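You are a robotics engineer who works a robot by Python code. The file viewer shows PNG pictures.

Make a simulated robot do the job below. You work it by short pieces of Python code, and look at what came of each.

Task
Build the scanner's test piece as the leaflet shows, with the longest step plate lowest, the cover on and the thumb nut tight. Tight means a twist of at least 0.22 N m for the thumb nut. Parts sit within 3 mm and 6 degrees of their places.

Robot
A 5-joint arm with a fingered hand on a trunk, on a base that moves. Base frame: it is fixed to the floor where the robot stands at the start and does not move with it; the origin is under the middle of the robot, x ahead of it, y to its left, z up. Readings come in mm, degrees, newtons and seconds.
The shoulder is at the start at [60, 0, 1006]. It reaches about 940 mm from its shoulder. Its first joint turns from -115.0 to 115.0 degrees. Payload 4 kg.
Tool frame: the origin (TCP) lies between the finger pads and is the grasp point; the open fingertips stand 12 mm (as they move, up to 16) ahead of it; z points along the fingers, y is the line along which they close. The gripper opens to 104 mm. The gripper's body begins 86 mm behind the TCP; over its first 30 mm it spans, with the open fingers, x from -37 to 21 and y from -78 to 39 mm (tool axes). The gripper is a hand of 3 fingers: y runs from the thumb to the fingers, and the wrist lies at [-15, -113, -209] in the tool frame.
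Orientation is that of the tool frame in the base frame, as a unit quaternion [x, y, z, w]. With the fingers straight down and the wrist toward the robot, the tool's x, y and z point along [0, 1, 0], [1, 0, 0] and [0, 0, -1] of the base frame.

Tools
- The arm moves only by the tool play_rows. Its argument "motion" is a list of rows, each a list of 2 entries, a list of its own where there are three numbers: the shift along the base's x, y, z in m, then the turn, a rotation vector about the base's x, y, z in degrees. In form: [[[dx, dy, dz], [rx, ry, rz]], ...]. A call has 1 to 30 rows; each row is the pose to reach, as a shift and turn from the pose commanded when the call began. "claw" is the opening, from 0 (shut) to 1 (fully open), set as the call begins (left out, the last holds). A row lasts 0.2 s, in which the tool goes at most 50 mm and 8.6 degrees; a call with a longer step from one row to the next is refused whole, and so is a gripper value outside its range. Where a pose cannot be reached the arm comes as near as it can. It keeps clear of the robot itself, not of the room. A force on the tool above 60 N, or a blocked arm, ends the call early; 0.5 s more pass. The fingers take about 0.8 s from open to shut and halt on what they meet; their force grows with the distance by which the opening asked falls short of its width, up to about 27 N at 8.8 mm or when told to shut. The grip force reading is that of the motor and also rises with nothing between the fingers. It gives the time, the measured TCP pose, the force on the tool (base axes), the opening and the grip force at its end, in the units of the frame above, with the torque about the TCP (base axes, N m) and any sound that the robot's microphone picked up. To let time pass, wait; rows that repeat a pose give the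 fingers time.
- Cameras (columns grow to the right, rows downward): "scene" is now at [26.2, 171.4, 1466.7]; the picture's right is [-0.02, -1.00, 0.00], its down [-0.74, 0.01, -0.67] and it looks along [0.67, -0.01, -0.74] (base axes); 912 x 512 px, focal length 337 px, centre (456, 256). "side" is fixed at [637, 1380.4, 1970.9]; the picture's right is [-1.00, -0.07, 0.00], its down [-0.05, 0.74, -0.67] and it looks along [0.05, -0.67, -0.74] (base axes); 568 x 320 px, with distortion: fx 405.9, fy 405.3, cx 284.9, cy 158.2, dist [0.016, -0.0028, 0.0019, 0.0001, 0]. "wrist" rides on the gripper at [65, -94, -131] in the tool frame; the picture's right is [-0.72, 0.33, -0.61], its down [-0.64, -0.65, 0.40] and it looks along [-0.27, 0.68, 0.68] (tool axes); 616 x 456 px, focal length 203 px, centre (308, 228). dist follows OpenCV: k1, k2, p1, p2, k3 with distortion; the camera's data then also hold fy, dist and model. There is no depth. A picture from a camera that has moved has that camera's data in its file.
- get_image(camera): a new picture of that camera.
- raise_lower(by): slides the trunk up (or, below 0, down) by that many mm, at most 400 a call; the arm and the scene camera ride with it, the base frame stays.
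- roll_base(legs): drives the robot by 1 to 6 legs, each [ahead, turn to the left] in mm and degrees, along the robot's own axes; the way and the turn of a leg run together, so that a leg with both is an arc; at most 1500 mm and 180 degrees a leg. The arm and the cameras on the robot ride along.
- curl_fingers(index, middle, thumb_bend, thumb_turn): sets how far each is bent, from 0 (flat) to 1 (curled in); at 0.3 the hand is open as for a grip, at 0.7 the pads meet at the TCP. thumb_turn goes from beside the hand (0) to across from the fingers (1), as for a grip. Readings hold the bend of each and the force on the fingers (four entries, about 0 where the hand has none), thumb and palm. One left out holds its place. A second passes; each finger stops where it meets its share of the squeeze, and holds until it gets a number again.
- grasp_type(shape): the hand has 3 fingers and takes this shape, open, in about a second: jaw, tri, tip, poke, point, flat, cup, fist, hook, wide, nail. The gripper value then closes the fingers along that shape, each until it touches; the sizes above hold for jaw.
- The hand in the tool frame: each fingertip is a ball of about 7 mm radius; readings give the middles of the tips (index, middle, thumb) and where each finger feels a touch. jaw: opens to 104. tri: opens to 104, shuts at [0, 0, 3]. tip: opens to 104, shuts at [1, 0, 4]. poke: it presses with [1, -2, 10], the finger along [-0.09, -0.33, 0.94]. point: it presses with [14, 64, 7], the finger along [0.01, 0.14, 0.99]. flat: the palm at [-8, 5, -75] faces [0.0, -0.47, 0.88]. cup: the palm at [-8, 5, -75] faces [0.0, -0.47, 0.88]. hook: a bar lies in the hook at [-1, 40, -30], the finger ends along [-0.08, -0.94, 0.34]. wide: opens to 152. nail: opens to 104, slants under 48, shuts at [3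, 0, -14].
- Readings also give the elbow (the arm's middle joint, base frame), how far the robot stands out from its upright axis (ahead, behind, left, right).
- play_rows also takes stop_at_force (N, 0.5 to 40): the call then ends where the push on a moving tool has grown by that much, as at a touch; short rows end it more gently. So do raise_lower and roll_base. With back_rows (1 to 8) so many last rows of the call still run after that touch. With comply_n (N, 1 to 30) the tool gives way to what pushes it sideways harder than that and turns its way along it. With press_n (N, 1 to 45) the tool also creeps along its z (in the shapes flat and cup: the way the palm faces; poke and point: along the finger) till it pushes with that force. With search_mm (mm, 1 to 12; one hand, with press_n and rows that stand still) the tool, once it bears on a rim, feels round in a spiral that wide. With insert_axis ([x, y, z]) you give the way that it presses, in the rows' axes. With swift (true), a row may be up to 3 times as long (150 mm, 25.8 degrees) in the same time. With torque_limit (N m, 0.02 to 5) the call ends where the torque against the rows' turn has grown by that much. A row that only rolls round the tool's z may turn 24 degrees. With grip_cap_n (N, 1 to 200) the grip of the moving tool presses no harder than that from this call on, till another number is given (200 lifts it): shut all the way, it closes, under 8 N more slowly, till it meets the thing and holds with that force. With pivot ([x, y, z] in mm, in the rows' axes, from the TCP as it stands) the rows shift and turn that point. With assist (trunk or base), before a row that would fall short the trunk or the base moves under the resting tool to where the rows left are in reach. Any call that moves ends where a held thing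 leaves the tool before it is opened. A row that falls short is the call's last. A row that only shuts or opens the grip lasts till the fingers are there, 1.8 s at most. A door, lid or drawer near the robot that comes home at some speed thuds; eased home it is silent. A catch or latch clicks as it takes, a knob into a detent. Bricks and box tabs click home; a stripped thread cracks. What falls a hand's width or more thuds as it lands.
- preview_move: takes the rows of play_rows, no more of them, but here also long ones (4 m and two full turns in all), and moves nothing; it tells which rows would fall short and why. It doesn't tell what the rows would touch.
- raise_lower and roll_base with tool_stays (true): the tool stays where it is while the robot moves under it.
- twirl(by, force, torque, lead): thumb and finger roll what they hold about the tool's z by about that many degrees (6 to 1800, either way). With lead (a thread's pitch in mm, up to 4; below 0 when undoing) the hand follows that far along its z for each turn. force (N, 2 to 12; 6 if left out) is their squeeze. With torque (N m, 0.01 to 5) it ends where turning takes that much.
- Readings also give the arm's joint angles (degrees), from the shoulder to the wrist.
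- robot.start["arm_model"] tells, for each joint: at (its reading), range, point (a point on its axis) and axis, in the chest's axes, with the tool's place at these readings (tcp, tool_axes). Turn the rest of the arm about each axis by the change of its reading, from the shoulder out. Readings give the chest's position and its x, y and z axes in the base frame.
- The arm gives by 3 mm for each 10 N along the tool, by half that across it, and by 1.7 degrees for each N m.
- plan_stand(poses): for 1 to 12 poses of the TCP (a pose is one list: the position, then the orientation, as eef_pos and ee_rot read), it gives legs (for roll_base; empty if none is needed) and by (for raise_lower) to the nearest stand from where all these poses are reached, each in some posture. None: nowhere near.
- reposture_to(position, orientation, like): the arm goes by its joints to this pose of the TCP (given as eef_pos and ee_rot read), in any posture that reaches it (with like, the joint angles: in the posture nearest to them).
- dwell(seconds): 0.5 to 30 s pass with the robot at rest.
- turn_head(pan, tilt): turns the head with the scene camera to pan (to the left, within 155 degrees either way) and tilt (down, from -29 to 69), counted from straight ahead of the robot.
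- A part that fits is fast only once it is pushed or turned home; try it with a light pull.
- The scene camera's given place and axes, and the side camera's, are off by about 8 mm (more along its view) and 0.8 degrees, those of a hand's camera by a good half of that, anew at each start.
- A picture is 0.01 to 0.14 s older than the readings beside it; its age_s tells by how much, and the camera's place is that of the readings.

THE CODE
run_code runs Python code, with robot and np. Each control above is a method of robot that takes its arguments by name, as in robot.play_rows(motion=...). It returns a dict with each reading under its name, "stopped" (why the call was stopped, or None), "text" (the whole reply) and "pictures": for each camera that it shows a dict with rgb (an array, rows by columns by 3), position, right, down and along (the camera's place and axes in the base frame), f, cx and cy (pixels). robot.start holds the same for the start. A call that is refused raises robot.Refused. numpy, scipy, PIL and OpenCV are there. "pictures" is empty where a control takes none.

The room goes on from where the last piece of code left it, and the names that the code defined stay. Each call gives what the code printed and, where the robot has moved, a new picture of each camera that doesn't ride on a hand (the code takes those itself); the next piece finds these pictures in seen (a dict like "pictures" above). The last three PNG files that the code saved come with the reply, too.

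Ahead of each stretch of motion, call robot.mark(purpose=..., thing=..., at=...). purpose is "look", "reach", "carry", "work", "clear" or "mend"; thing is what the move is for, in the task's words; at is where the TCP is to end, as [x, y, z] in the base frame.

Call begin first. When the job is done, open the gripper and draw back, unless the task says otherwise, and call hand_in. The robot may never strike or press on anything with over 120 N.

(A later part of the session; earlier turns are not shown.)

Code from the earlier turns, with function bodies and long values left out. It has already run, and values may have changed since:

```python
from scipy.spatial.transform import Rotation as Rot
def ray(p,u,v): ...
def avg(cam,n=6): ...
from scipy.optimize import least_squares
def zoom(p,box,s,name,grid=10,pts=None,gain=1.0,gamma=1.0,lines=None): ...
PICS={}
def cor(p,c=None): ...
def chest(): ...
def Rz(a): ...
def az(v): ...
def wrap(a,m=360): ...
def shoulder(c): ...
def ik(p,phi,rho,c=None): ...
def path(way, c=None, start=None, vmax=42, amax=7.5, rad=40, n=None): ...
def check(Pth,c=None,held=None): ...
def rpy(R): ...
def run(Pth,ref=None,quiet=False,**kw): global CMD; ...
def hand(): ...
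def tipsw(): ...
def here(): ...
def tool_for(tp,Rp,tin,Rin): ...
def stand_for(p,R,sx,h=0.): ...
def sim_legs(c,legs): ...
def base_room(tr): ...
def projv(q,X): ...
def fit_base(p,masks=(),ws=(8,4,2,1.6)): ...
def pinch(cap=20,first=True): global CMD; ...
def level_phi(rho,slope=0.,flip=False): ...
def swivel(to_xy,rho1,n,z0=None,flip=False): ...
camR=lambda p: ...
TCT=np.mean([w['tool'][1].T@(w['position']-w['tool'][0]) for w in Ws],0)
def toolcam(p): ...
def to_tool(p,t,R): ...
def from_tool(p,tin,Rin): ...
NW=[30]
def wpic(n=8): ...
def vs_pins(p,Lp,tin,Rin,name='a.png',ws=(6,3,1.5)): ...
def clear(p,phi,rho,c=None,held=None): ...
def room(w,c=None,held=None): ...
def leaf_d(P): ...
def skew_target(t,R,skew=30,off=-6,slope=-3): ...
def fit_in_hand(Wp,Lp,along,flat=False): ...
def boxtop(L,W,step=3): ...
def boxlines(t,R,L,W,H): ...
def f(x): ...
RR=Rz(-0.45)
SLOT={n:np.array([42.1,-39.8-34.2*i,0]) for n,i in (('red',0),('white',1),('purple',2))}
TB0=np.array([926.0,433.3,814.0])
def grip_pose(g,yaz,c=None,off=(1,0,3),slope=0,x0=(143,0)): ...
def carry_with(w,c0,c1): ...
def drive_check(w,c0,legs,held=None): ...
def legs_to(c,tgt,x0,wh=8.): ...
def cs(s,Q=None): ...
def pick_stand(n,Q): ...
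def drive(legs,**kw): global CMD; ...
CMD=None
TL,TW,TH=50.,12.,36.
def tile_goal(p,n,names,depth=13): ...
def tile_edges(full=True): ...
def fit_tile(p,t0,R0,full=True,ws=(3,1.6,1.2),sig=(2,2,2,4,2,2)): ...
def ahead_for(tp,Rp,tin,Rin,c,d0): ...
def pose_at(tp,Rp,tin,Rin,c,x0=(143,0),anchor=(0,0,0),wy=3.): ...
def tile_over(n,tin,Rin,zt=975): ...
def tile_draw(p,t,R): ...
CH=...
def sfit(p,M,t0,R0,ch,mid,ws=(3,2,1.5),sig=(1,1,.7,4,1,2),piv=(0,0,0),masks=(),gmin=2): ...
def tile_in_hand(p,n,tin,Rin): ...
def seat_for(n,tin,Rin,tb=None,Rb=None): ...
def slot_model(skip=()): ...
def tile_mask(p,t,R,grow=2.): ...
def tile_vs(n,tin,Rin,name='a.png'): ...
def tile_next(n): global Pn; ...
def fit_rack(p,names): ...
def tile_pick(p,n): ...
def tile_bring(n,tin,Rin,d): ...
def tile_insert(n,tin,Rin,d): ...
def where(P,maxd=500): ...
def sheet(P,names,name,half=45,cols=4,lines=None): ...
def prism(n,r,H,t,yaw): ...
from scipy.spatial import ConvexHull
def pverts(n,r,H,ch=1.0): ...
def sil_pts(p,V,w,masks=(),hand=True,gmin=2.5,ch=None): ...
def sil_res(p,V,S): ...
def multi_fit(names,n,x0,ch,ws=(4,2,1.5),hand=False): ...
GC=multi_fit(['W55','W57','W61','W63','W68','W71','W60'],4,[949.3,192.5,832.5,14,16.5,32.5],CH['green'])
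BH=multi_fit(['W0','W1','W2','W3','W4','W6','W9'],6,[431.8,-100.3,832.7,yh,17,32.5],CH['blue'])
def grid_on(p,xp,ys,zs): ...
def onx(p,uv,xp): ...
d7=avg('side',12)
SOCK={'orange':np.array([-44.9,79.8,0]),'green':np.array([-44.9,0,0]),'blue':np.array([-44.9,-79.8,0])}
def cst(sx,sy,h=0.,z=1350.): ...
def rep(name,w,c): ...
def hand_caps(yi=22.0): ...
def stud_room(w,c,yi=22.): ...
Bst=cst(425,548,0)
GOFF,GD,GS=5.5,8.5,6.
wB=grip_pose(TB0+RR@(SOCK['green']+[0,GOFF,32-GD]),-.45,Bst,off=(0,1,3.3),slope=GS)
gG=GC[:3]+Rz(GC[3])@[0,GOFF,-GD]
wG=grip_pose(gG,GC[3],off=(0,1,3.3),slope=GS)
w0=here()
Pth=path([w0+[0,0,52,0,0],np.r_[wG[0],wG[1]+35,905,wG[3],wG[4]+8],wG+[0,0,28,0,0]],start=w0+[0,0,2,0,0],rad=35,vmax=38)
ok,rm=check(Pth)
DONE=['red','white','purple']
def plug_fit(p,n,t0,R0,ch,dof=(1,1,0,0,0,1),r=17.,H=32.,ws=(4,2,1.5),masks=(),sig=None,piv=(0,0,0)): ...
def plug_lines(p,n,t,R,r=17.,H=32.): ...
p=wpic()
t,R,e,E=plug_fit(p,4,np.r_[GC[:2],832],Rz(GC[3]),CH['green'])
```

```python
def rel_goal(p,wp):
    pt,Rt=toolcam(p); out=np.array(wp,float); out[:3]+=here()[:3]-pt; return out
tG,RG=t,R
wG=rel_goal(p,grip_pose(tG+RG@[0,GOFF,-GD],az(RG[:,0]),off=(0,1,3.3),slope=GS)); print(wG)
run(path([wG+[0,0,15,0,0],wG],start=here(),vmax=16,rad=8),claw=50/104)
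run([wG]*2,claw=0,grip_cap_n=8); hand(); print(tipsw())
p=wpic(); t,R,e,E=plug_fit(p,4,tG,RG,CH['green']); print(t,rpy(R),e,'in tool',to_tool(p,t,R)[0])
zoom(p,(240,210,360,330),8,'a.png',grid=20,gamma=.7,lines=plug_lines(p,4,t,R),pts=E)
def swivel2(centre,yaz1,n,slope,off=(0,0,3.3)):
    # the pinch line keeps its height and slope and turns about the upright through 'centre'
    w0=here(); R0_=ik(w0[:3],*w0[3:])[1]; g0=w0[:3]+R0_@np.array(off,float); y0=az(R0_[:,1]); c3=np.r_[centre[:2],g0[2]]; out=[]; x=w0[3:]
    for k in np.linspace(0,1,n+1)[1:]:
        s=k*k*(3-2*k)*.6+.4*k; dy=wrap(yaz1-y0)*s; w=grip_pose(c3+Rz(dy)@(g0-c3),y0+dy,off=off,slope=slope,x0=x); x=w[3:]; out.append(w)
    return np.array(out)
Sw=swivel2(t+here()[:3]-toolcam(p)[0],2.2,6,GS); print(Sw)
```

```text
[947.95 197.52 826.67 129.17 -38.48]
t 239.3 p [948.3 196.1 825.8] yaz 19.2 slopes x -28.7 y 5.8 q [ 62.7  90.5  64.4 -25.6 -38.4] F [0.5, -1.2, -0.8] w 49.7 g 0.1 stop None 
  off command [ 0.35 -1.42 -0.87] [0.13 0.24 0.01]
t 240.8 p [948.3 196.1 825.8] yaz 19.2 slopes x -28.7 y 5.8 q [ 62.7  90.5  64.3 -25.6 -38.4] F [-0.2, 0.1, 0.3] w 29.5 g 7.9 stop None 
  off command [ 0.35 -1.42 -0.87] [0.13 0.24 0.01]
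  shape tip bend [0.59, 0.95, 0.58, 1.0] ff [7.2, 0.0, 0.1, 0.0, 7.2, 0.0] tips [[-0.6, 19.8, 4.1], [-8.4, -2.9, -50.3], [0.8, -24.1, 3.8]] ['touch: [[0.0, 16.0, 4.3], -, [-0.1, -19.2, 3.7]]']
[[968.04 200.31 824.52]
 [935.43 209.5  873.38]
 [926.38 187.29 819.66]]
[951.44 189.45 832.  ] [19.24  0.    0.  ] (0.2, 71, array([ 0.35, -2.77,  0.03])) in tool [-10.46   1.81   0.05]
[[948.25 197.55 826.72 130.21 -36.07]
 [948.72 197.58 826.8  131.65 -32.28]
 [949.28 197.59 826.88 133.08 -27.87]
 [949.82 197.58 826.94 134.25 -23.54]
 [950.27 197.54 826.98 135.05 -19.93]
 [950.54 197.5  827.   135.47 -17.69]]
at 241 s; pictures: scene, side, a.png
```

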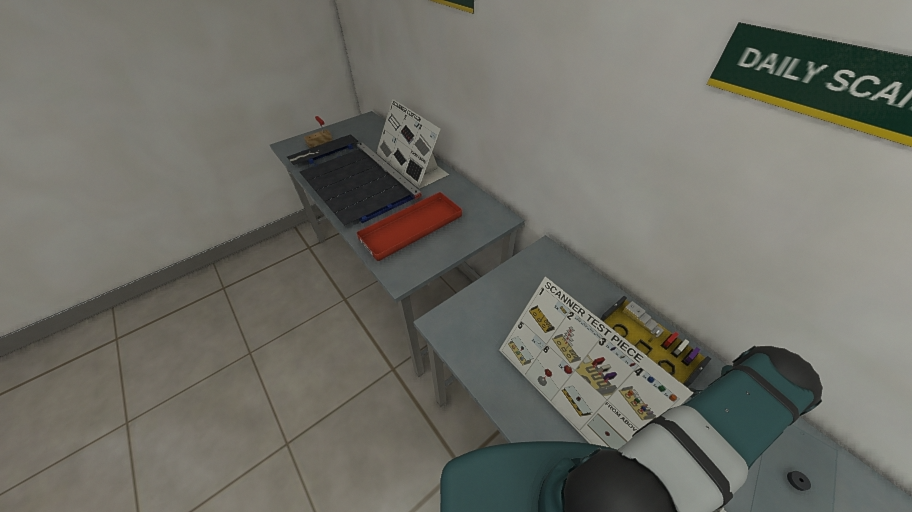

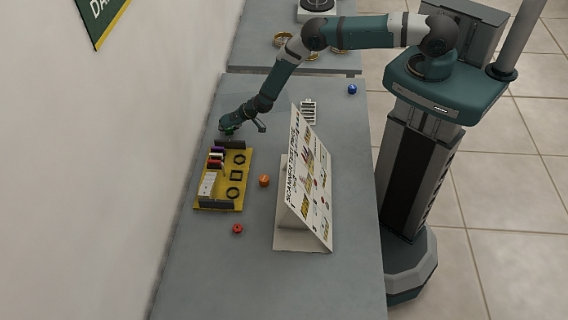

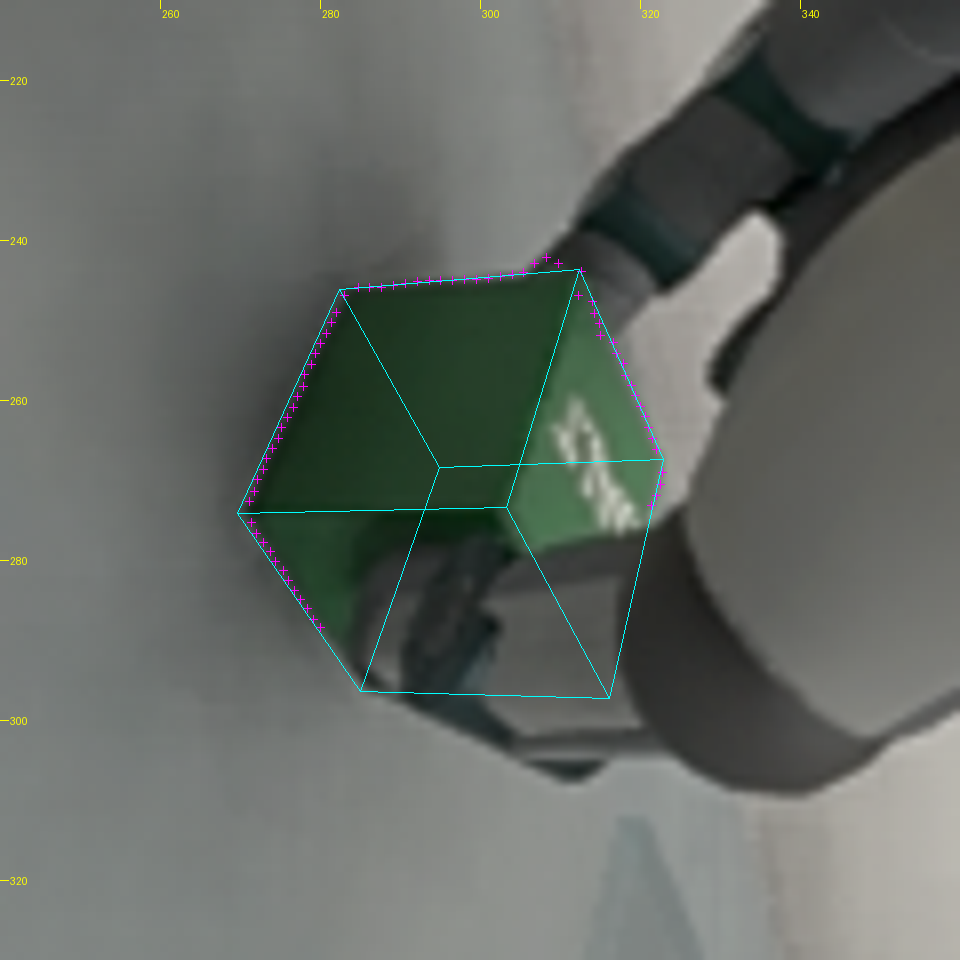

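```python
HM_TIP34=np.array([(282,290),(283,281),(290,276),(300,275),(305,277),(318,274),(324,268),(327,250),(322,248),(317,253),(311,245),(304,243),(312,232),(330,210),(338,200),(360,184),(380,174),(616,174),(616,456),(470,420),(440,330),(400,282),(350,315),(305,310),(284,298)],float)
HMASK=HM_TIP34
t,R,e,E=plug_fit(p,4,tG,RG,CH['green'],dof=(1,1,1,0,0,1)); print(t,rpy(R),e,'in tool',to_tool(p,t,R)[0])
tin0,Rin0=to_tool(p,t,R)
robot.mark(purpose='work',thing='green plug',at=[float(v) for v in Sw[-1][:3]])
r=run(np.vstack([Sw,Sw[-1:]]),press_n=3,insert_axis=[0,0,-1]); hand(); print(r['text'][:400])
p=wpic(); t,R,e,E=plug_fit(p,4,t,Rz(2.2),CH['green'],dof=(1,1,1,1,1,1),ws=(6,4,2,1.5),sig=(5,5,3,10,2,6),piv=(0,5,-9)); print(t,rpy(R),e,'in tool',to_tool(p,t,R)[0])
zoom(p,(240,210,360,330),8,'a.png',grid=20,gamma=.7,lines=plug_lines(p,4,t,R),pts=E)
```

```text
[949.1  190.55 833.6 ] [18.44  0.    0.  ] (0.11, 62, array([-1.5 , -0.97,  1.6 , -0.77])) in tool [-9.74  0.14 -2.38]
t 242.5 p [950.4 196.6 824.9] yaz 2.0 slopes x -12.1 y 5.9 q [ 63.9  90.5  59.6 -14.5 -17.5] F [-0.5, 0.5, 2.9] w 28.9 g 8.3 stop None 
  off command [-0.14 -0.9  -2.1 ] [ 0.15  0.11 -0.17]
  shape tip bend [0.6, 1.0, 0.58, 1.0] ff [8.1, 0.0, 0.1, 0.0, 8.5, 0.1] tips [[1.6, 19.3, 4.6], [-9.0, -2.3, -59.0], [-0.6, -23.9, 3.4]] ['touch: [[-0.5, 15.5, 2.6], -, [-0.1, -17.4, 4.3]]']
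time: 242.5
eef_pos: [950.4, 196.6, 824.9]
ee_rot: [0.694, 0.711, -0.037, 0.112]
force: [-0.5, 0.5, 2.9]
wrist_torque: [0.0, 0.04, 0.03]
width: 28.9
gripper_force: 8.3
shape: tip
bend: [0.6, 1.0, 0.58, 1.0]
finger forces: [8.1, 0.0, 0.1, 0.0, 8.5, 0.1]
fingertips: [[1.6, 19.3, 4.6], [-9.0, -2.3, -59.0], [-0.6, -23.9, 3.4]]
touch: [[-0.5, 15.5, 2.6], -, [-0.1, -17.4, 4.3]]
joint angles: [63.9, 90.5
[950.19 189.41 832.45] [ 5.23 -0.43  0.38] (0.09, 50, array([ 0.71, -1.13, -1.12,  0.37,  0.44,  3.02])) in tool [-8.45  1.1  -5.06]
at 242 s; pictures: scene, side, a.png
```

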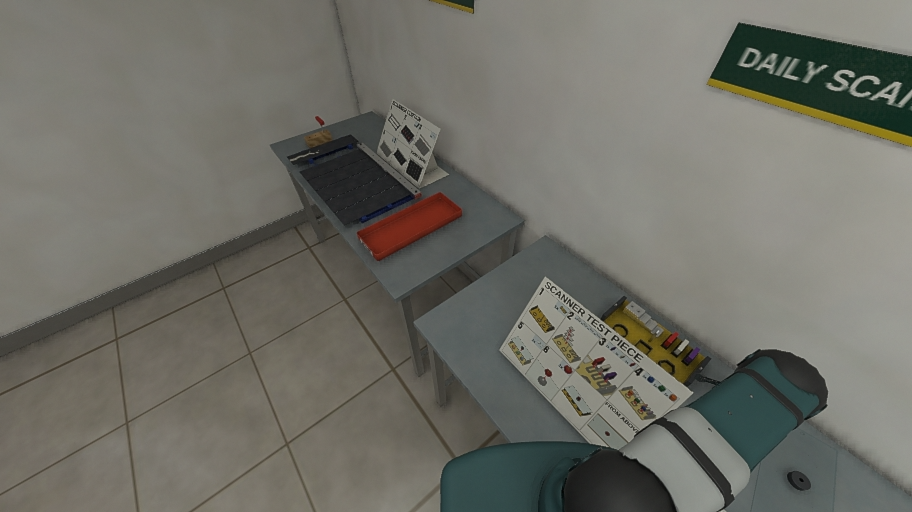

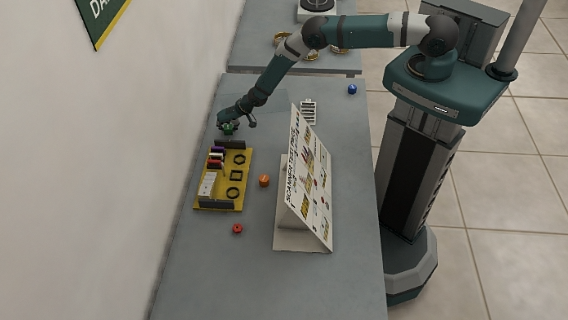

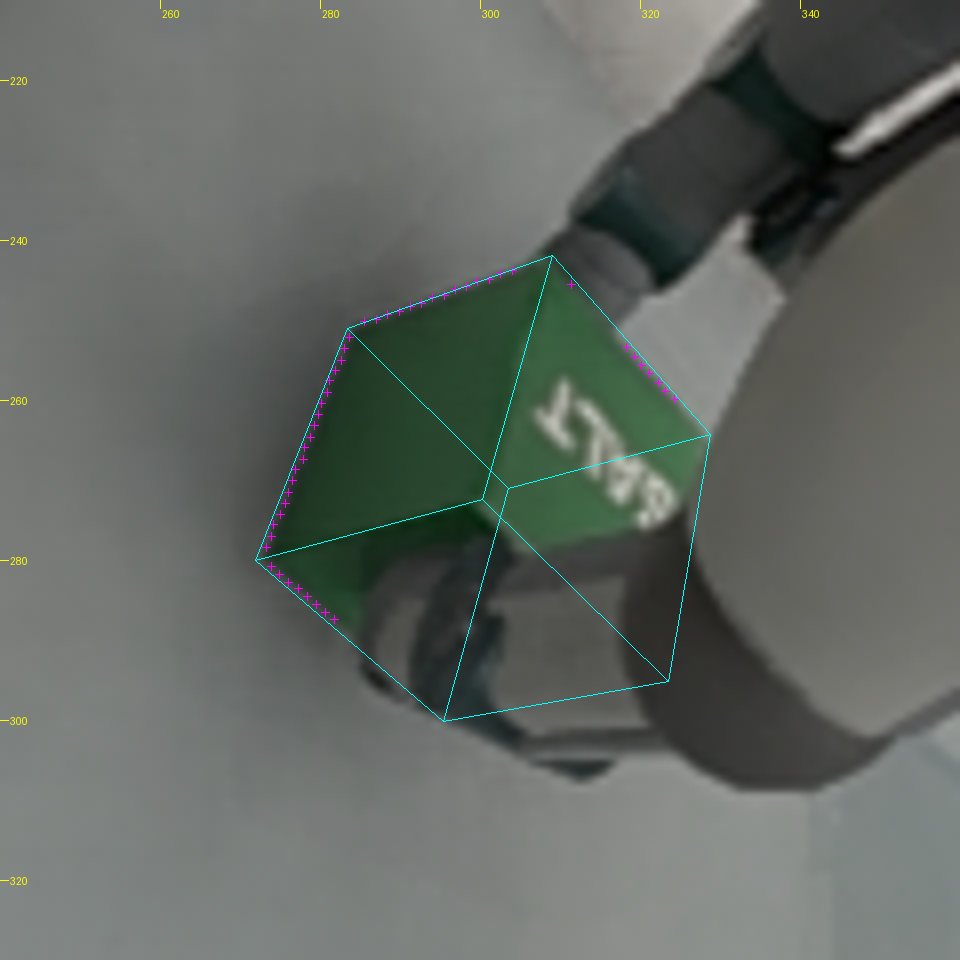

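```python
CMD=(np.r_[CMD[0][:2],825.0],CMD[1]); tGi,RGi=to_tool(p,t,R)
HP=[((-5,0,12),(-5,0,14),24)]
w0=here(); wh=np.r_[885,410,968,w0[3],w0[4]]
Pth=np.vstack([[w0,w0+[0,0,4,0,0]],path([w0+[0,0,95,0,0],wh+[15,-70,0,0,0],wh],start=w0+[0,0,4,0,0],rad=50,vmax=42)]); ok,rm=check(Pth[3:],held=HP); assert ok and rm>15
robot.mark(purpose='carry',thing='green plug',at=[880.,440.,841.])
run(Pth,grip_cap_n=14); hand()
def plug_in_hand(n,nn,tin,Rin,name='a.png',ws=(4,2,1.5),sig=(1.5,1.5,1.5,5,1.5,4)):
    p=wpic(); t,R,e,E=plug_fit(p,nn,*from_tool(p,tin,Rin),CH[n],dof=(1,1,1,1,1,1),ws=ws,sig=sig,piv=(0,0,-10)); print(n,t,rpy(R),e,'in tool',to_tool(p,t,R)[0])
    zoom(p,(240,210,360,330),8,name,grid=20,gamma=.7,lines=plug_lines(p,nn,t,R),pts=E); return to_tool(p,t,R)
tGi,RGi=plug_in_hand('green',4,tGi,RGi)
pt,Rt=tool_for(TB0+RR@(SOCK['green']+[0,0,32]),RR,tGi,RGi); print(pt,stand_for(pt,Rt,425,0))
```

```text
rows 8 all reachable True least room (43, 'cam') at [885.   410.   968.   135.47 -17.69] end q [ 45.26  60.9   98.6  -24.03 -17.69]
t 245.2 p [884.5 410.6 966.3] yaz 20.8 slopes x -12.2 y 5.8 q [ 45.2  61.   98.8 -24.2 -17.7] F [-0.4, -0.3, -1.1] w 27.9 g 13.5 stop None 
  off command [-0.5  0.6 -1.7] [0.06 0.25 0.07]
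  shape tip bend [0.59, 1.0, 0.58, 1.0] ff [12.7, 0.1, 0.0, 0.0, 12.7, 0.1] tips [[-0.4, 19.3, 3.8], [-9.0, -2.3, -59.0], [1.1, -23.2, 2.8]] ['touch: [[-0.7, 16.6, 4.1], -, [1.2, -19.0, 2.9]]']
green [887.68 402.59 972.61] [20.78  0.64  5.91] (0.12, 54, array([ 0.36,  0.49, -1.24,  5.63, -1.16, -3.21])) in tool [-8.62  1.12 -3.69]
[880.54 440.69 839.72] (array([365.  , 611.79]), np.float64(-20.374287694108254))
at 245 s; pictures: scene, side, a.png
```

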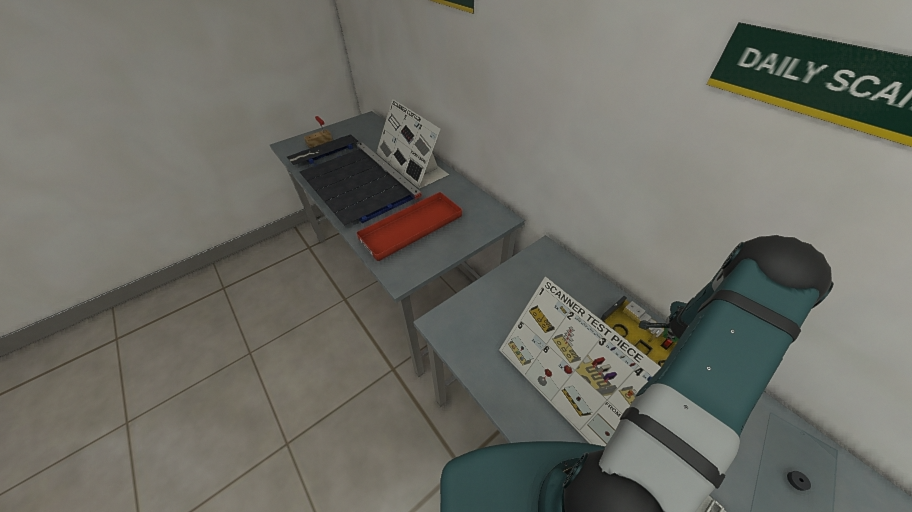

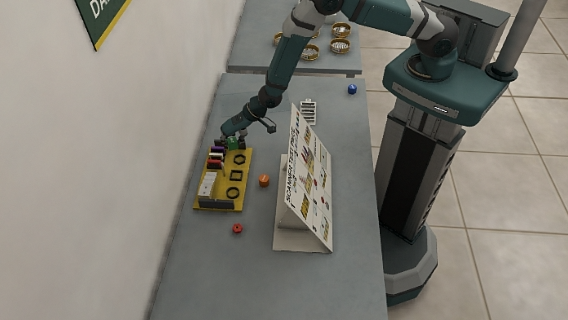

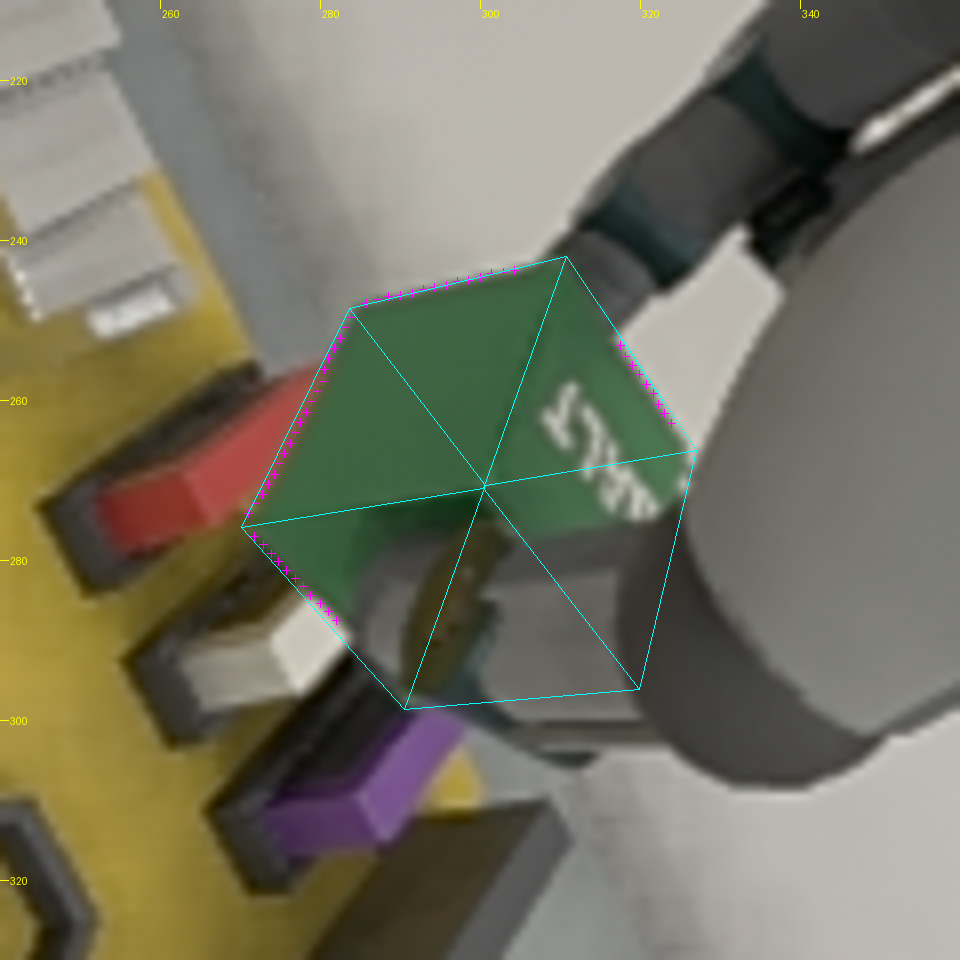

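```python
import time
time.sleep(1.0)
a_,b_=plug_in_hand('green',4,tGi,RGi,ws=(2,1.5)); print(PICS['W%d'%NW[0]].get('time'),[k for k in PICS['W%d'%NW[0]]])
A=PICS['W%d'%NW[0]]['rgb'].astype(float); B_=PICS['W%d'%(NW[0]-1)]['rgb'].astype(float); print(np.abs(A-B_)[240:300,265:330].mean(),np.abs(A-B_)[240:300,265:330].max())
```

```text
green [887.88 402.44 972.25] [21.03  1.35  5.86] (0.11, 54, array([ 0.25, -0.26, -0.33, -0.04, -0.68,  0.33])) in tool [-8.76  1.22 -3.28]
None ['position', 'right', 'down', 'along', 'f', 'cx', 'cy', 'age_s', 'rgb', 'tool', 'cam']
3.008205128205128 9.0
at 245 s; pictures: a.png
```

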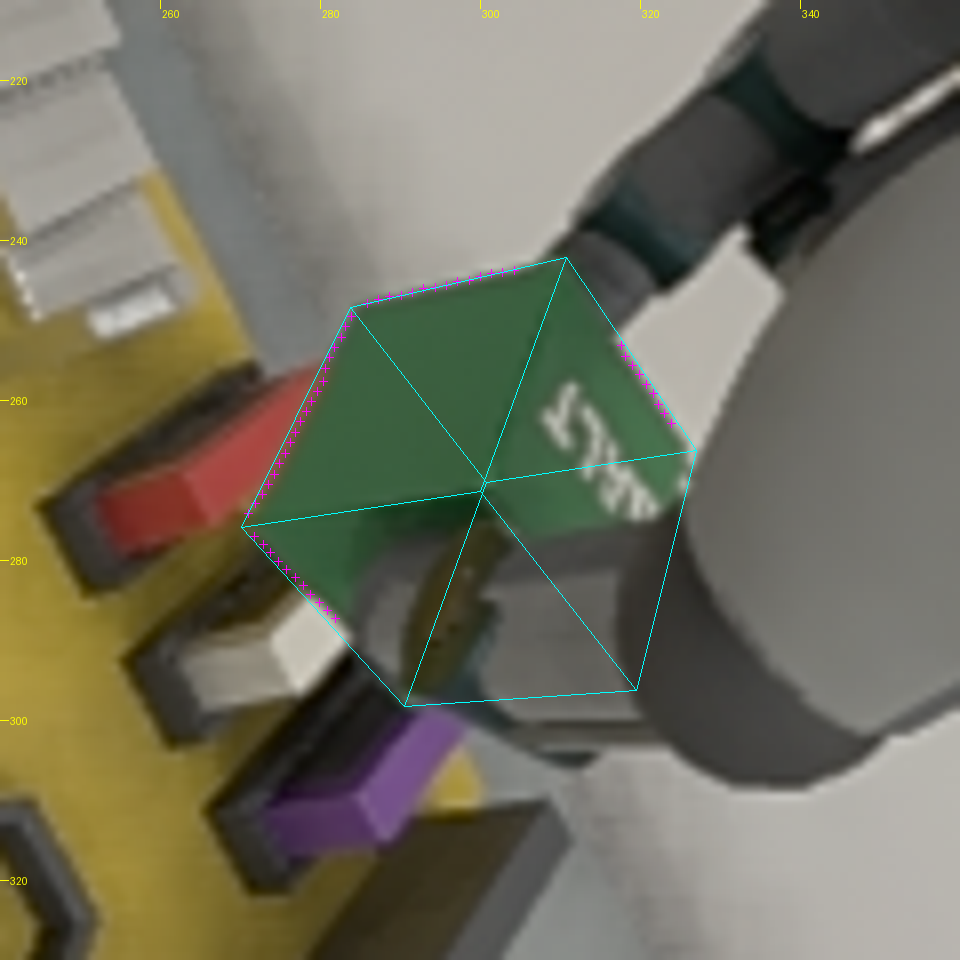

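```python
tGi,RGi=a_,b_
KNOB=np.array([860.9,-1.5,821.4]); NUT=np.array([844,657,821.6]); OR=np.array([775.7,450.5,832.])
for sy in (555,575,595):
    c=cst(428,sy,0); print(sy)
    w,e=pose_at(TB0+RR@(SOCK['green']+[0,0,32]),RR,tGi,RGi,c,(135,-17),anchor=(0,0,-26)); rep('green seat',w,c); print('     tilt left',e,stud_room(w,c,20),stud_room(w,c,26))
    a1=az(KNOB-np.array([428,sy,0])); 
    for yz in (a1-22,a1,a1+20): rep('knob',grip_pose(KNOB-[0,0,8],yz,c,off=(0,0,3.3)),c)
    rep('blue',grip_pose(BH[:3]-[0,0,9],BH[3]-60,c),c); rep('blue seat',grip_pose(TB0+RR@SOCK['blue']+[0,0,23],-.45,c),c)
    rep('nut',np.r_[NUT[:2],815,143,0],c); rep('stud',np.r_[TB0[:2],895,143,0],c)
c0=chest(); B=cst(428,570,0); lg=legs_to(c0,B,[[-110,38],[230,0],[245,-90]]); tr=sim_legs(c0,lg); print(lg,tr[-1],base_room(tr))
w=here(); print(min([(clear(w[:3],w[3],w[4],(x,y,c0[2],h)),round(x),round(y),round(h)) for x,y,h in tr[::3]]),max(ik(w[:3],w[3],w[4],(x,y,c0[2],h))[0][0] for x,y,h in tr))
```

```text
555
   green seat [879.9 439.  840.6 135.6 -18.3] al -14.8 lean -12.7 (26, 'fore', True) [ 15.  77. 111. -52. -18.]
     tilt left [ 5.39 -1.21  0.52] [ 9.5  5.9  4.9  7.9 12.6] [ 5.6  3.8  3.5  7.9 12.6]
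   knob [860.   -1.7 816.6 140.3  24.9] al -54.5 lean 15.6 (50, 'palm_tab', True) [55. 96. 48. -3. 25.]
   knob [860.9  -1.5 816.7 143.   -1.4] al -53.3 lean -0.9 (54, 'palm_tab', True) [53. 97. 42.  4. -1.]
   knob [861.4  -0.7 816.6 140.2 -25.1] al -51.9 lean -15.8 (52, 'palm_tab', True) [ 52.  96.  45.  -1. -25.]
   blue [ 429.6 -100.4  826.1  142.3   12.9] al -91.8 lean 7.8 (62, 'palm_tab', True) [ 92.  87.  66. -11.  13.]
   blue seat [880.5 353.9 840.2 139.2 -29.3] al -23.5 lean -18.7 (44, 'fore', True) [ 23.  76. 105. -42. -29.]
   nut [844. 657. 815. 143.   0.] al 11.8 lean 0.0 (18, 'fore', True) [-12.  79. 111. -47.   0.]
   stud [926.  433.3 895.  143.    0. ] al -15.4 lean 0.0 (74, 'fing_wall', True) [ 15.  66. 108. -31.   0.]
575
   green seat [880.  439.7 840.5 135.3 -21. ] al -16.8 lean -14.6 (27, 'fore', True) [ 17.  77. 110. -52. -21.]
     tilt left [ 3.54 -0.98  0.35] [ 9.8  7.   6.1  8.3 12.7] [ 6.1  4.5  4.8  8.3 12.7]
   knob [860.   -1.7 816.6 140.3  24.9] al -55.4 lean 15.6 (50, 'palm_tab', True) [55. 99. 40.  1. 25.]
   knob [860.9  -1.5 816.7 143.   -1.4] al -54.2 lean -0.8 (54, 'palm_tab', True) [ 54. 102.  31.  10.  -1.]
   knob [861.4  -0.7 816.6 140.2 -25.1] al -52.9 lean -15.8 (52, 'palm_tab', True) [ 53. 100.  36.   4. -25.]
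   blue [ 429.6 -100.4  826.1  142.3   12.9] al -91.8 lean 7.9 (62, 'palm_tab', True) [92. 90. 59. -6. 13.]
   blue seat [880.5 354.  840.2 138.4 -31.9] al -25.4 lean -20.5 (44, 'fore', True) [ 25.  76. 104. -42. -32.]
   nut [844. 657. 815. 143.   0.] al 9.1 lean 0.0 (17, 'fore', True) [ -9.  79. 112. -48.   0.]
   stud [926.  433.3 895.  143.    0. ] al -17.6 lean 0.0 (75, 'fing_wall', True) [ 18.  66. 107. -30.   0.]
595
   green seat [880.2 440.3 840.3 135.1 -23.6] al -18.9 lean -16.4 (28, 'fore', True) [ 19.  77. 109. -51. -24.]
     tilt left [ 1.76 -0.58  0.18] [10.1  7.7  7.2  8.7 12.8] [ 6.5  5.   6.1  8.7 12.8]
   knob [860.   -1.7 816.6 140.3  25. ] al -56.3 lean 15.7 (50, 'palm_tab', True) [ 56. 105.  27.   8.  25.]
   knob [860.9  -1.5 816.7 143.   -1.4] al -55.1 lean -0.8 (45, 'fore', np.False_) [ 55. 111.  12.  20.  -1.]
   knob [861.4  -0.8 816.6 140.2 -25.1] al -53.9 lean -15.8 (44, 'fore', True) [ 54. 110.  16.  14. -25.]
   blue [ 429.6 -100.4  826.1  142.3   13. ] al -91.7 lean 7.9 (62, 'palm_tab', True) [92. 93. 51. -2. 13.]
   blue seat [880.5 354.1 840.2 137.6 -34.3] al -27.2 lean -22.3 (43, 'fore', True) [ 27.  76. 103. -41. -34.]
   nut [844. 657. 815. 143.   0.] al 6.4 lean 0.0 (16, 'fore', True) [ -6.  79. 113. -48.   0.]
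   stud [926.  433.3 895.  143.    0. ] al -19.6 lean 0.0 (76, 'fing_wall', True) [ 20.  67. 106. -29.   0.]
[[-110.44   37.19]
 [ 229.4    -0.53]
 [ 244.85  -88.55]] [368. 570.  -0.] [28.76 82.  ]
((38, 'cam', True), 205, 194, 87) 94.41440936674361
at 245 s; pictures: none, as the robot has not moved
```

```python
B=cst(426,572,0); lg=legs_to(c0,B,[[-110,38],[230,0],[245,-90]]); print(lg)
r=drive(lg,tool_stays=True); print(r['text'][:600])
tGi,RGi=plug_in_hand('green',4,tGi,RGi)
```

```text
[[-109.86   37.45]
 [ 230.05   -0.21]
 [ 245.23  -89.13]]
t 247.2 p [885.8 408.4 966.5] yaz 21.1 slopes x -11.7 y 6.2 q [ 51.3  62.7  94.4 -21.6 -16.8] F [1.2, -0.7, -1.5] w 26.7 g 14.2 stop None 
  chest [ 230.4  272.  1349.5   58.8] expected hand [854.9  470.41 968.2  135.47 -17.69] is [885.8  408.4  966.5  135.44 -17.  ]
time: 247.2
eef_pos: [885.8, 408.4, 966.5]
ee_rot: [0.567, 0.816, -0.014, 0.115]
force: [1.2, -0.7, -1.5]
wrist_torque: [0.03, 0.01, 0.01]
width: 26.7
gripper_force: 14.2
shape: tip
bend: [0.59, 1.0, 0.58, 1.0]
finger forces: [13.3, 0.1, 0.1, 0.0, 13.3, 0.0]
fingertips: [[0.7, 19.9, 3.6], [-9.0, -2.3, -59.0], [-1.1, -22.4, 2.5]]
touch: [[1.1, 15.6, 3.9], -, [0.2, -18.0, 3.5]]
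joint angles: [51.3, 62.7, 0.0, 94.4, 0.0, -21.6, -16.8]
elbow: [580.4, 366.5, 1473.5]
trunk travel left (down, up): [-863.0, 127.0]
robot x, y, heading: [231.9, 269.9, 58.8]
stands out: [503.0, 286.0, 326.0, 519.0]
chest
green [888.38 401.62 971.69] [24.25  1.26  5.4 ] (0.14, 54, array([ 0.31, -0.4 , -0.38, -0.94,  0.61,  2.94])) in tool [-8.85  1.6  -2.81]
at 247 s; pictures: scene, side, a.png
```

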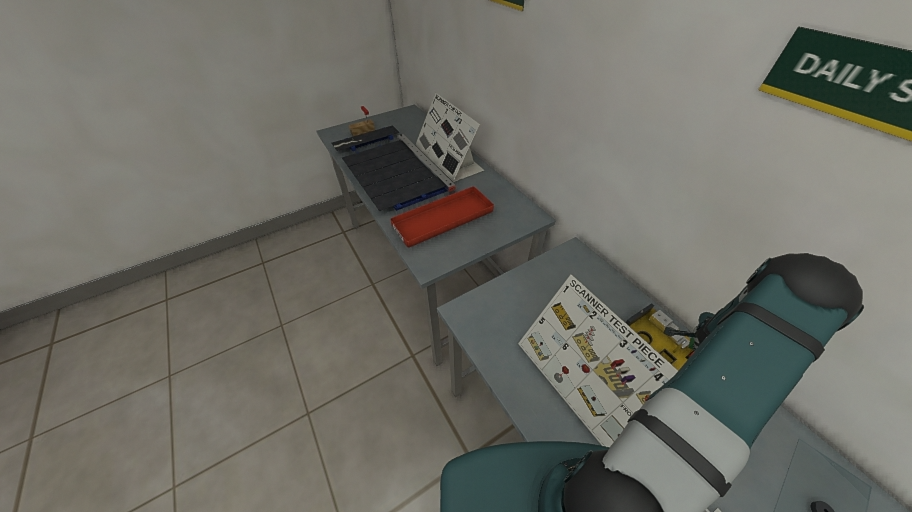

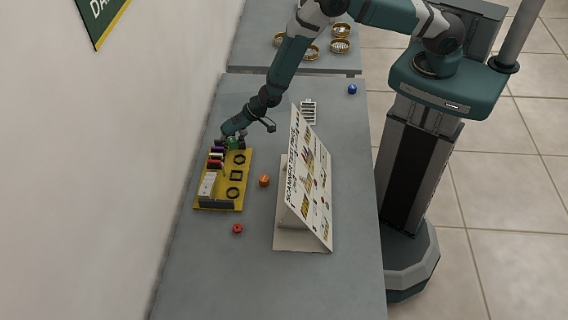

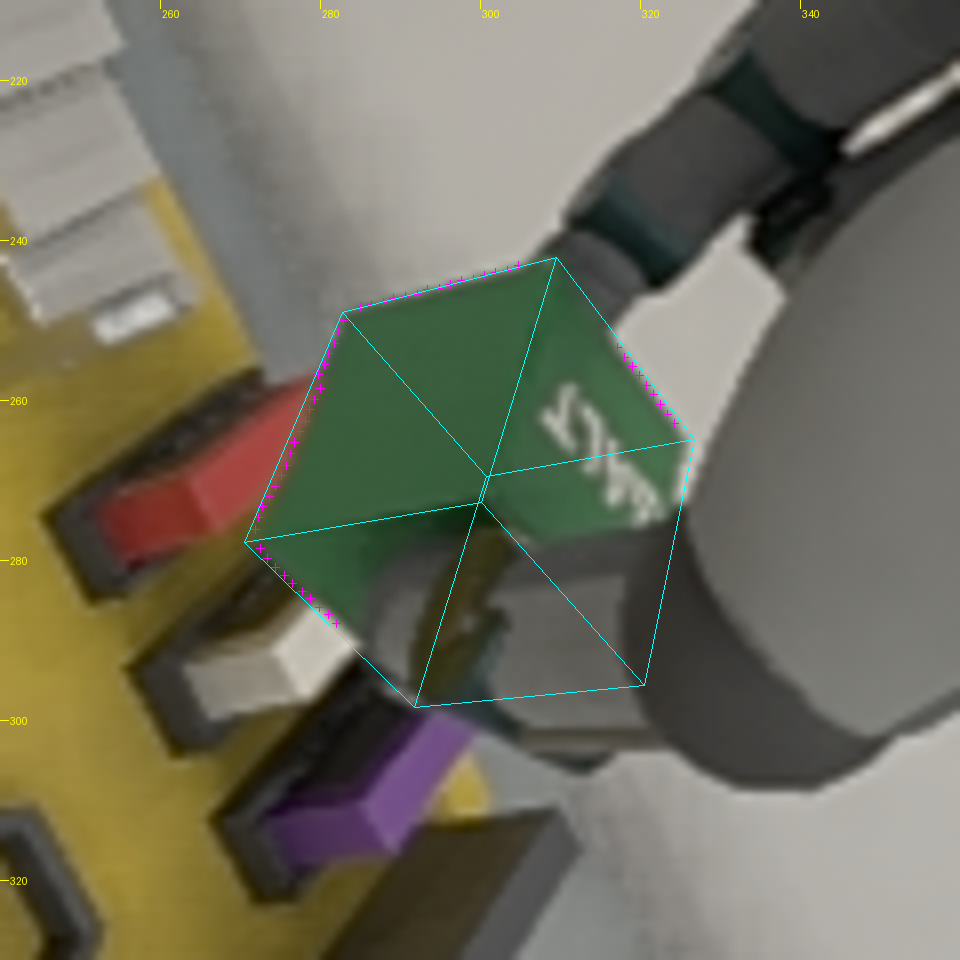

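```python
print(r['text'][600:])
c0=chest(); lg=legs_to(c0,B,[[-90,31],[230,0],[245,-90]]); print(lg)
w0=here(); wh=np.r_[shoulder(c0)[:2]+540*np.array([np.cos(np.radians(c0[3]-38)),np.sin(np.radians(c0[3]-38))]),1135,w0[3],w0[4]-3]
drive_check(wh,c0,lg,HP)
Pth=path([w0+[-15,10,120,0,-2],wh],start=w0,rad=80,vmax=45); ok,rm=check(Pth,held=HP); assert ok and rm>15
run(Pth); r=drive(lg); hand()
tGi,RGi=plug_in_hand('green',4,tGi,RGi)
ws,e=pose_at(TB0+RR@(SOCK['green']+[0,0,32]),RR,tGi,RGi,chest(),(135,-17),anchor=(0,0,-28)); rep('green seat',ws,chest()); print(e)
```

```text
position: [230.4, 272.0, 1349.5]
chest axes: [[0.5176, 0.8556, 0.0002], [-0.8556, 0.5176, 0.0002], [0.0001, -0.0003, 1.0]]
head pan, tilt: [-1.1, 47.6]
cut short: leg 1
[[-89.89  30.59]
 [230.05  -0.12]
 [245.18 -89.3 ]]
drive ends [366. 572.  -0.] base room [28.97 80.23] hand room (29, 'held', array([ 680.,  596., 1135.])) hand ends [ 860.  265. 1135.]
rows 8 all reachable True least room (45, 'cam') at [883.62 409.86 983.97 135.44 -17.29] end q [ 38.23  29.99 121.88 -16.43 -20.  ]
t 249.6 p [ 766.1  515.6 1134.3] yaz 36.4 slopes x -13.7 y 5.8 q [ 38.1  30.2 121.9 -16.7 -19.7] F [0.1, 0.5, -0.1] w 26.6 g 14.3 stop None 
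  off command [-0.07  0.26 -0.7 ] [ 0.24 -0.11 -0.05]
t 257.1 p [ 853.2  241.8 1134.6] yaz -22.2 slopes x -13.6 y 5.8 q [ 38.   30.1 121.9 -16.7 -19.6] F [-0.3, 0.2, -1.1] w 26.9 g 14.3 stop None 
  chest [ 364.5  572.8 1348.8    0.1] expected hand [ 850.78  241.67 1134.3   135.44  -20.  ] is [ 853.2   241.8  1134.6   135.34  -19.7 ]
  shape tip bend [0.6, 1.0, 0.58, 1.0] ff [13.5, 0.1, 0.1, 0.1, 13.6, 0.0] tips [[1.3, 19.2, 3.1], [-9.0, -2.3, -59.0], [2.0, -23.0, 3.0]] ['touch: [[0.8, 16.6, 4.0], -, [1.7, -17.7, 3.3]]']
green [ 849.05  234.52 1138.03] [-22.45   0.76   6.24] (0.08, 58, array([-0.22,  0.71, -0.34,  2.77, -0.35, -3.33])) in tool [-8.54  1.27 -2.57]
   green seat [879.7 438.8 841.1 134.6 -21.3] al -16.6 lean -15.0 (24, 'fore', True) [ 17.  77. 110. -52. -21.]
[ 4.95 -1.29  0.5 ]
at 257 s; pictures: scene, side, a.png
```

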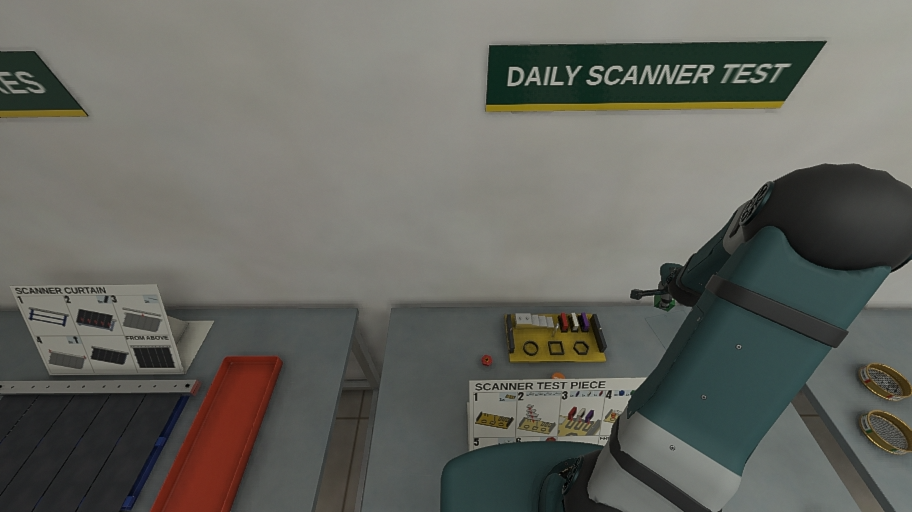

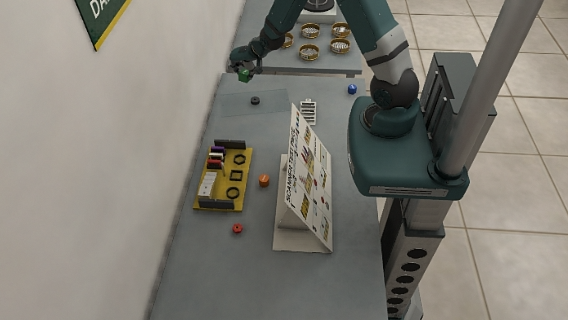

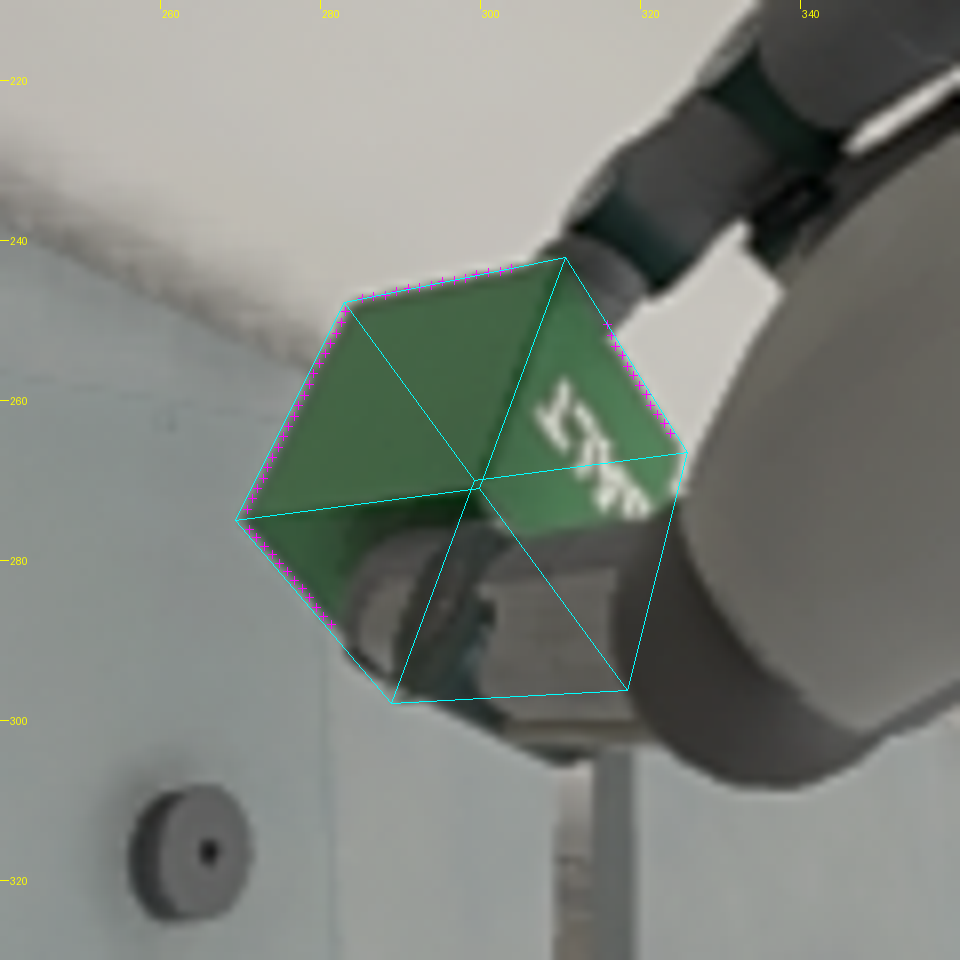

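```python
def on_ray(tin,y): d=tin-TCT; return tin+d*(y-tin[1])/d[1]
tGi=on_ray(tGi,.8); print(tGi)
ws,e=pose_at(TB0+RR@(SOCK['green']+[0,0,32]),RR,tGi,RGi,chest(),(135,-17),anchor=(0,0,-30),wy=2); print(ws,e,stud_room(ws,chest(),20))
Pth=path([ws+[0,0,110,0,0],ws+[0,0,20,0,0]],start=here(),rad=70,vmax=42); ok,rm=check(Pth,held=HP); assert ok and rm>15
run(np.vstack([Pth,Pth[-1:]]))
def hull_mask(p,V):
    U=projv(cor(p),V); return U[ConvexHull(U).vertices]
PLUGS=[]
NN={'green':4,'blue':6,'orange':32}
def part_masks(p):
    return [tile_mask(p,TB0+RR@(SLOT[m]+[0,0,TH]),RR,3) for m in DONE]+[hull_mask(p,pverts(NN[m],20,36)@RR.T+TB0+RR@(SOCK[m]+[0,0,35])) for m in PLUGS]
def plug_vs(n,tin,Rin,name='a.png',refit=True,box=(230,200,370,340)):
    p=wpic(); t,R=from_tool(p,tin,Rin); E=[]
    if refit:
        t,R,e,E=plug_fit(p,NN[n],t,R,CH[n],dof=(1,1,1,1,1,NN[n]<10),ws=(2,1.5),sig=(.3,1,.3,3,.7,2.5),piv=(0,0,-10)); print(e)
    tb,Rb,eb,Eb_=fit_base(p,[hull_mask(p,pverts(NN[n],19,36)@R.T+t+R@[0,0,2])]+part_masks(p)); d=tb+Rb@(SOCK[n]+[0,0,11.2])-(t+R@[0,0,-32])
    print('base',tb,round(az(Rb[:,0]),2),eb,n,t,rpy(R),'socket rim - plug bottom',d)
    zoom(p,box,8,name,grid=20,gamma=.65,pts=list(E)+list(Eb_[::2]),lines=plug_lines(p,NN[n],t,R)+plug_lines(p,NN[n],tb+Rb@(SOCK[n]+[0,0,11.2]),Rb,21.3,11.2)[:1]); return (d,p,*to_tool(p,t,R))
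d,p,tGi,RGi=plug_vs('green',tGi,RGi)
zoom(p,(0,0,616,456),2,'b.png',grid=50,gamma=.7)
```

```text
[-8.18  0.8  -3.2 ]
[880.15 438.33 840.57 134.49 -21.98] [ 4.45 -1.2   1.01] [ 9.6  6.9  6.1  8.8 12.9]
rows 10 all reachable True least room (21, 'wristball') at [880.15 438.33 879.12 134.49 -21.98] end q [ 16.71  73.48 112.83 -51.82 -21.98]
t 259.6 p [878.9 440.5 860.2] yaz 1.1 slopes x -15.4 y 6.2 q [ 16.5  73.9 112.8 -52.4 -21.8] F [-0.2, 0.6, 0.3] w 26.9 g 13.9 stop None 
  off command [-1.25  2.17 -0.37] [ 0.13 -0.04  0.15]
(0.32, 56, array([ 0.11, -0.41,  0.24, -1.43, -0.03,  0.06]))
base [926.39 433.96 813.98] -0.57 (0.16, 209) green [879.77 432.97 864.46] [0.54 1.44 3.11] socket rim - plug bottom [ 0.93 -0.31 -7.35]
at 260 s; pictures: scene, side, a.png, b.png
```

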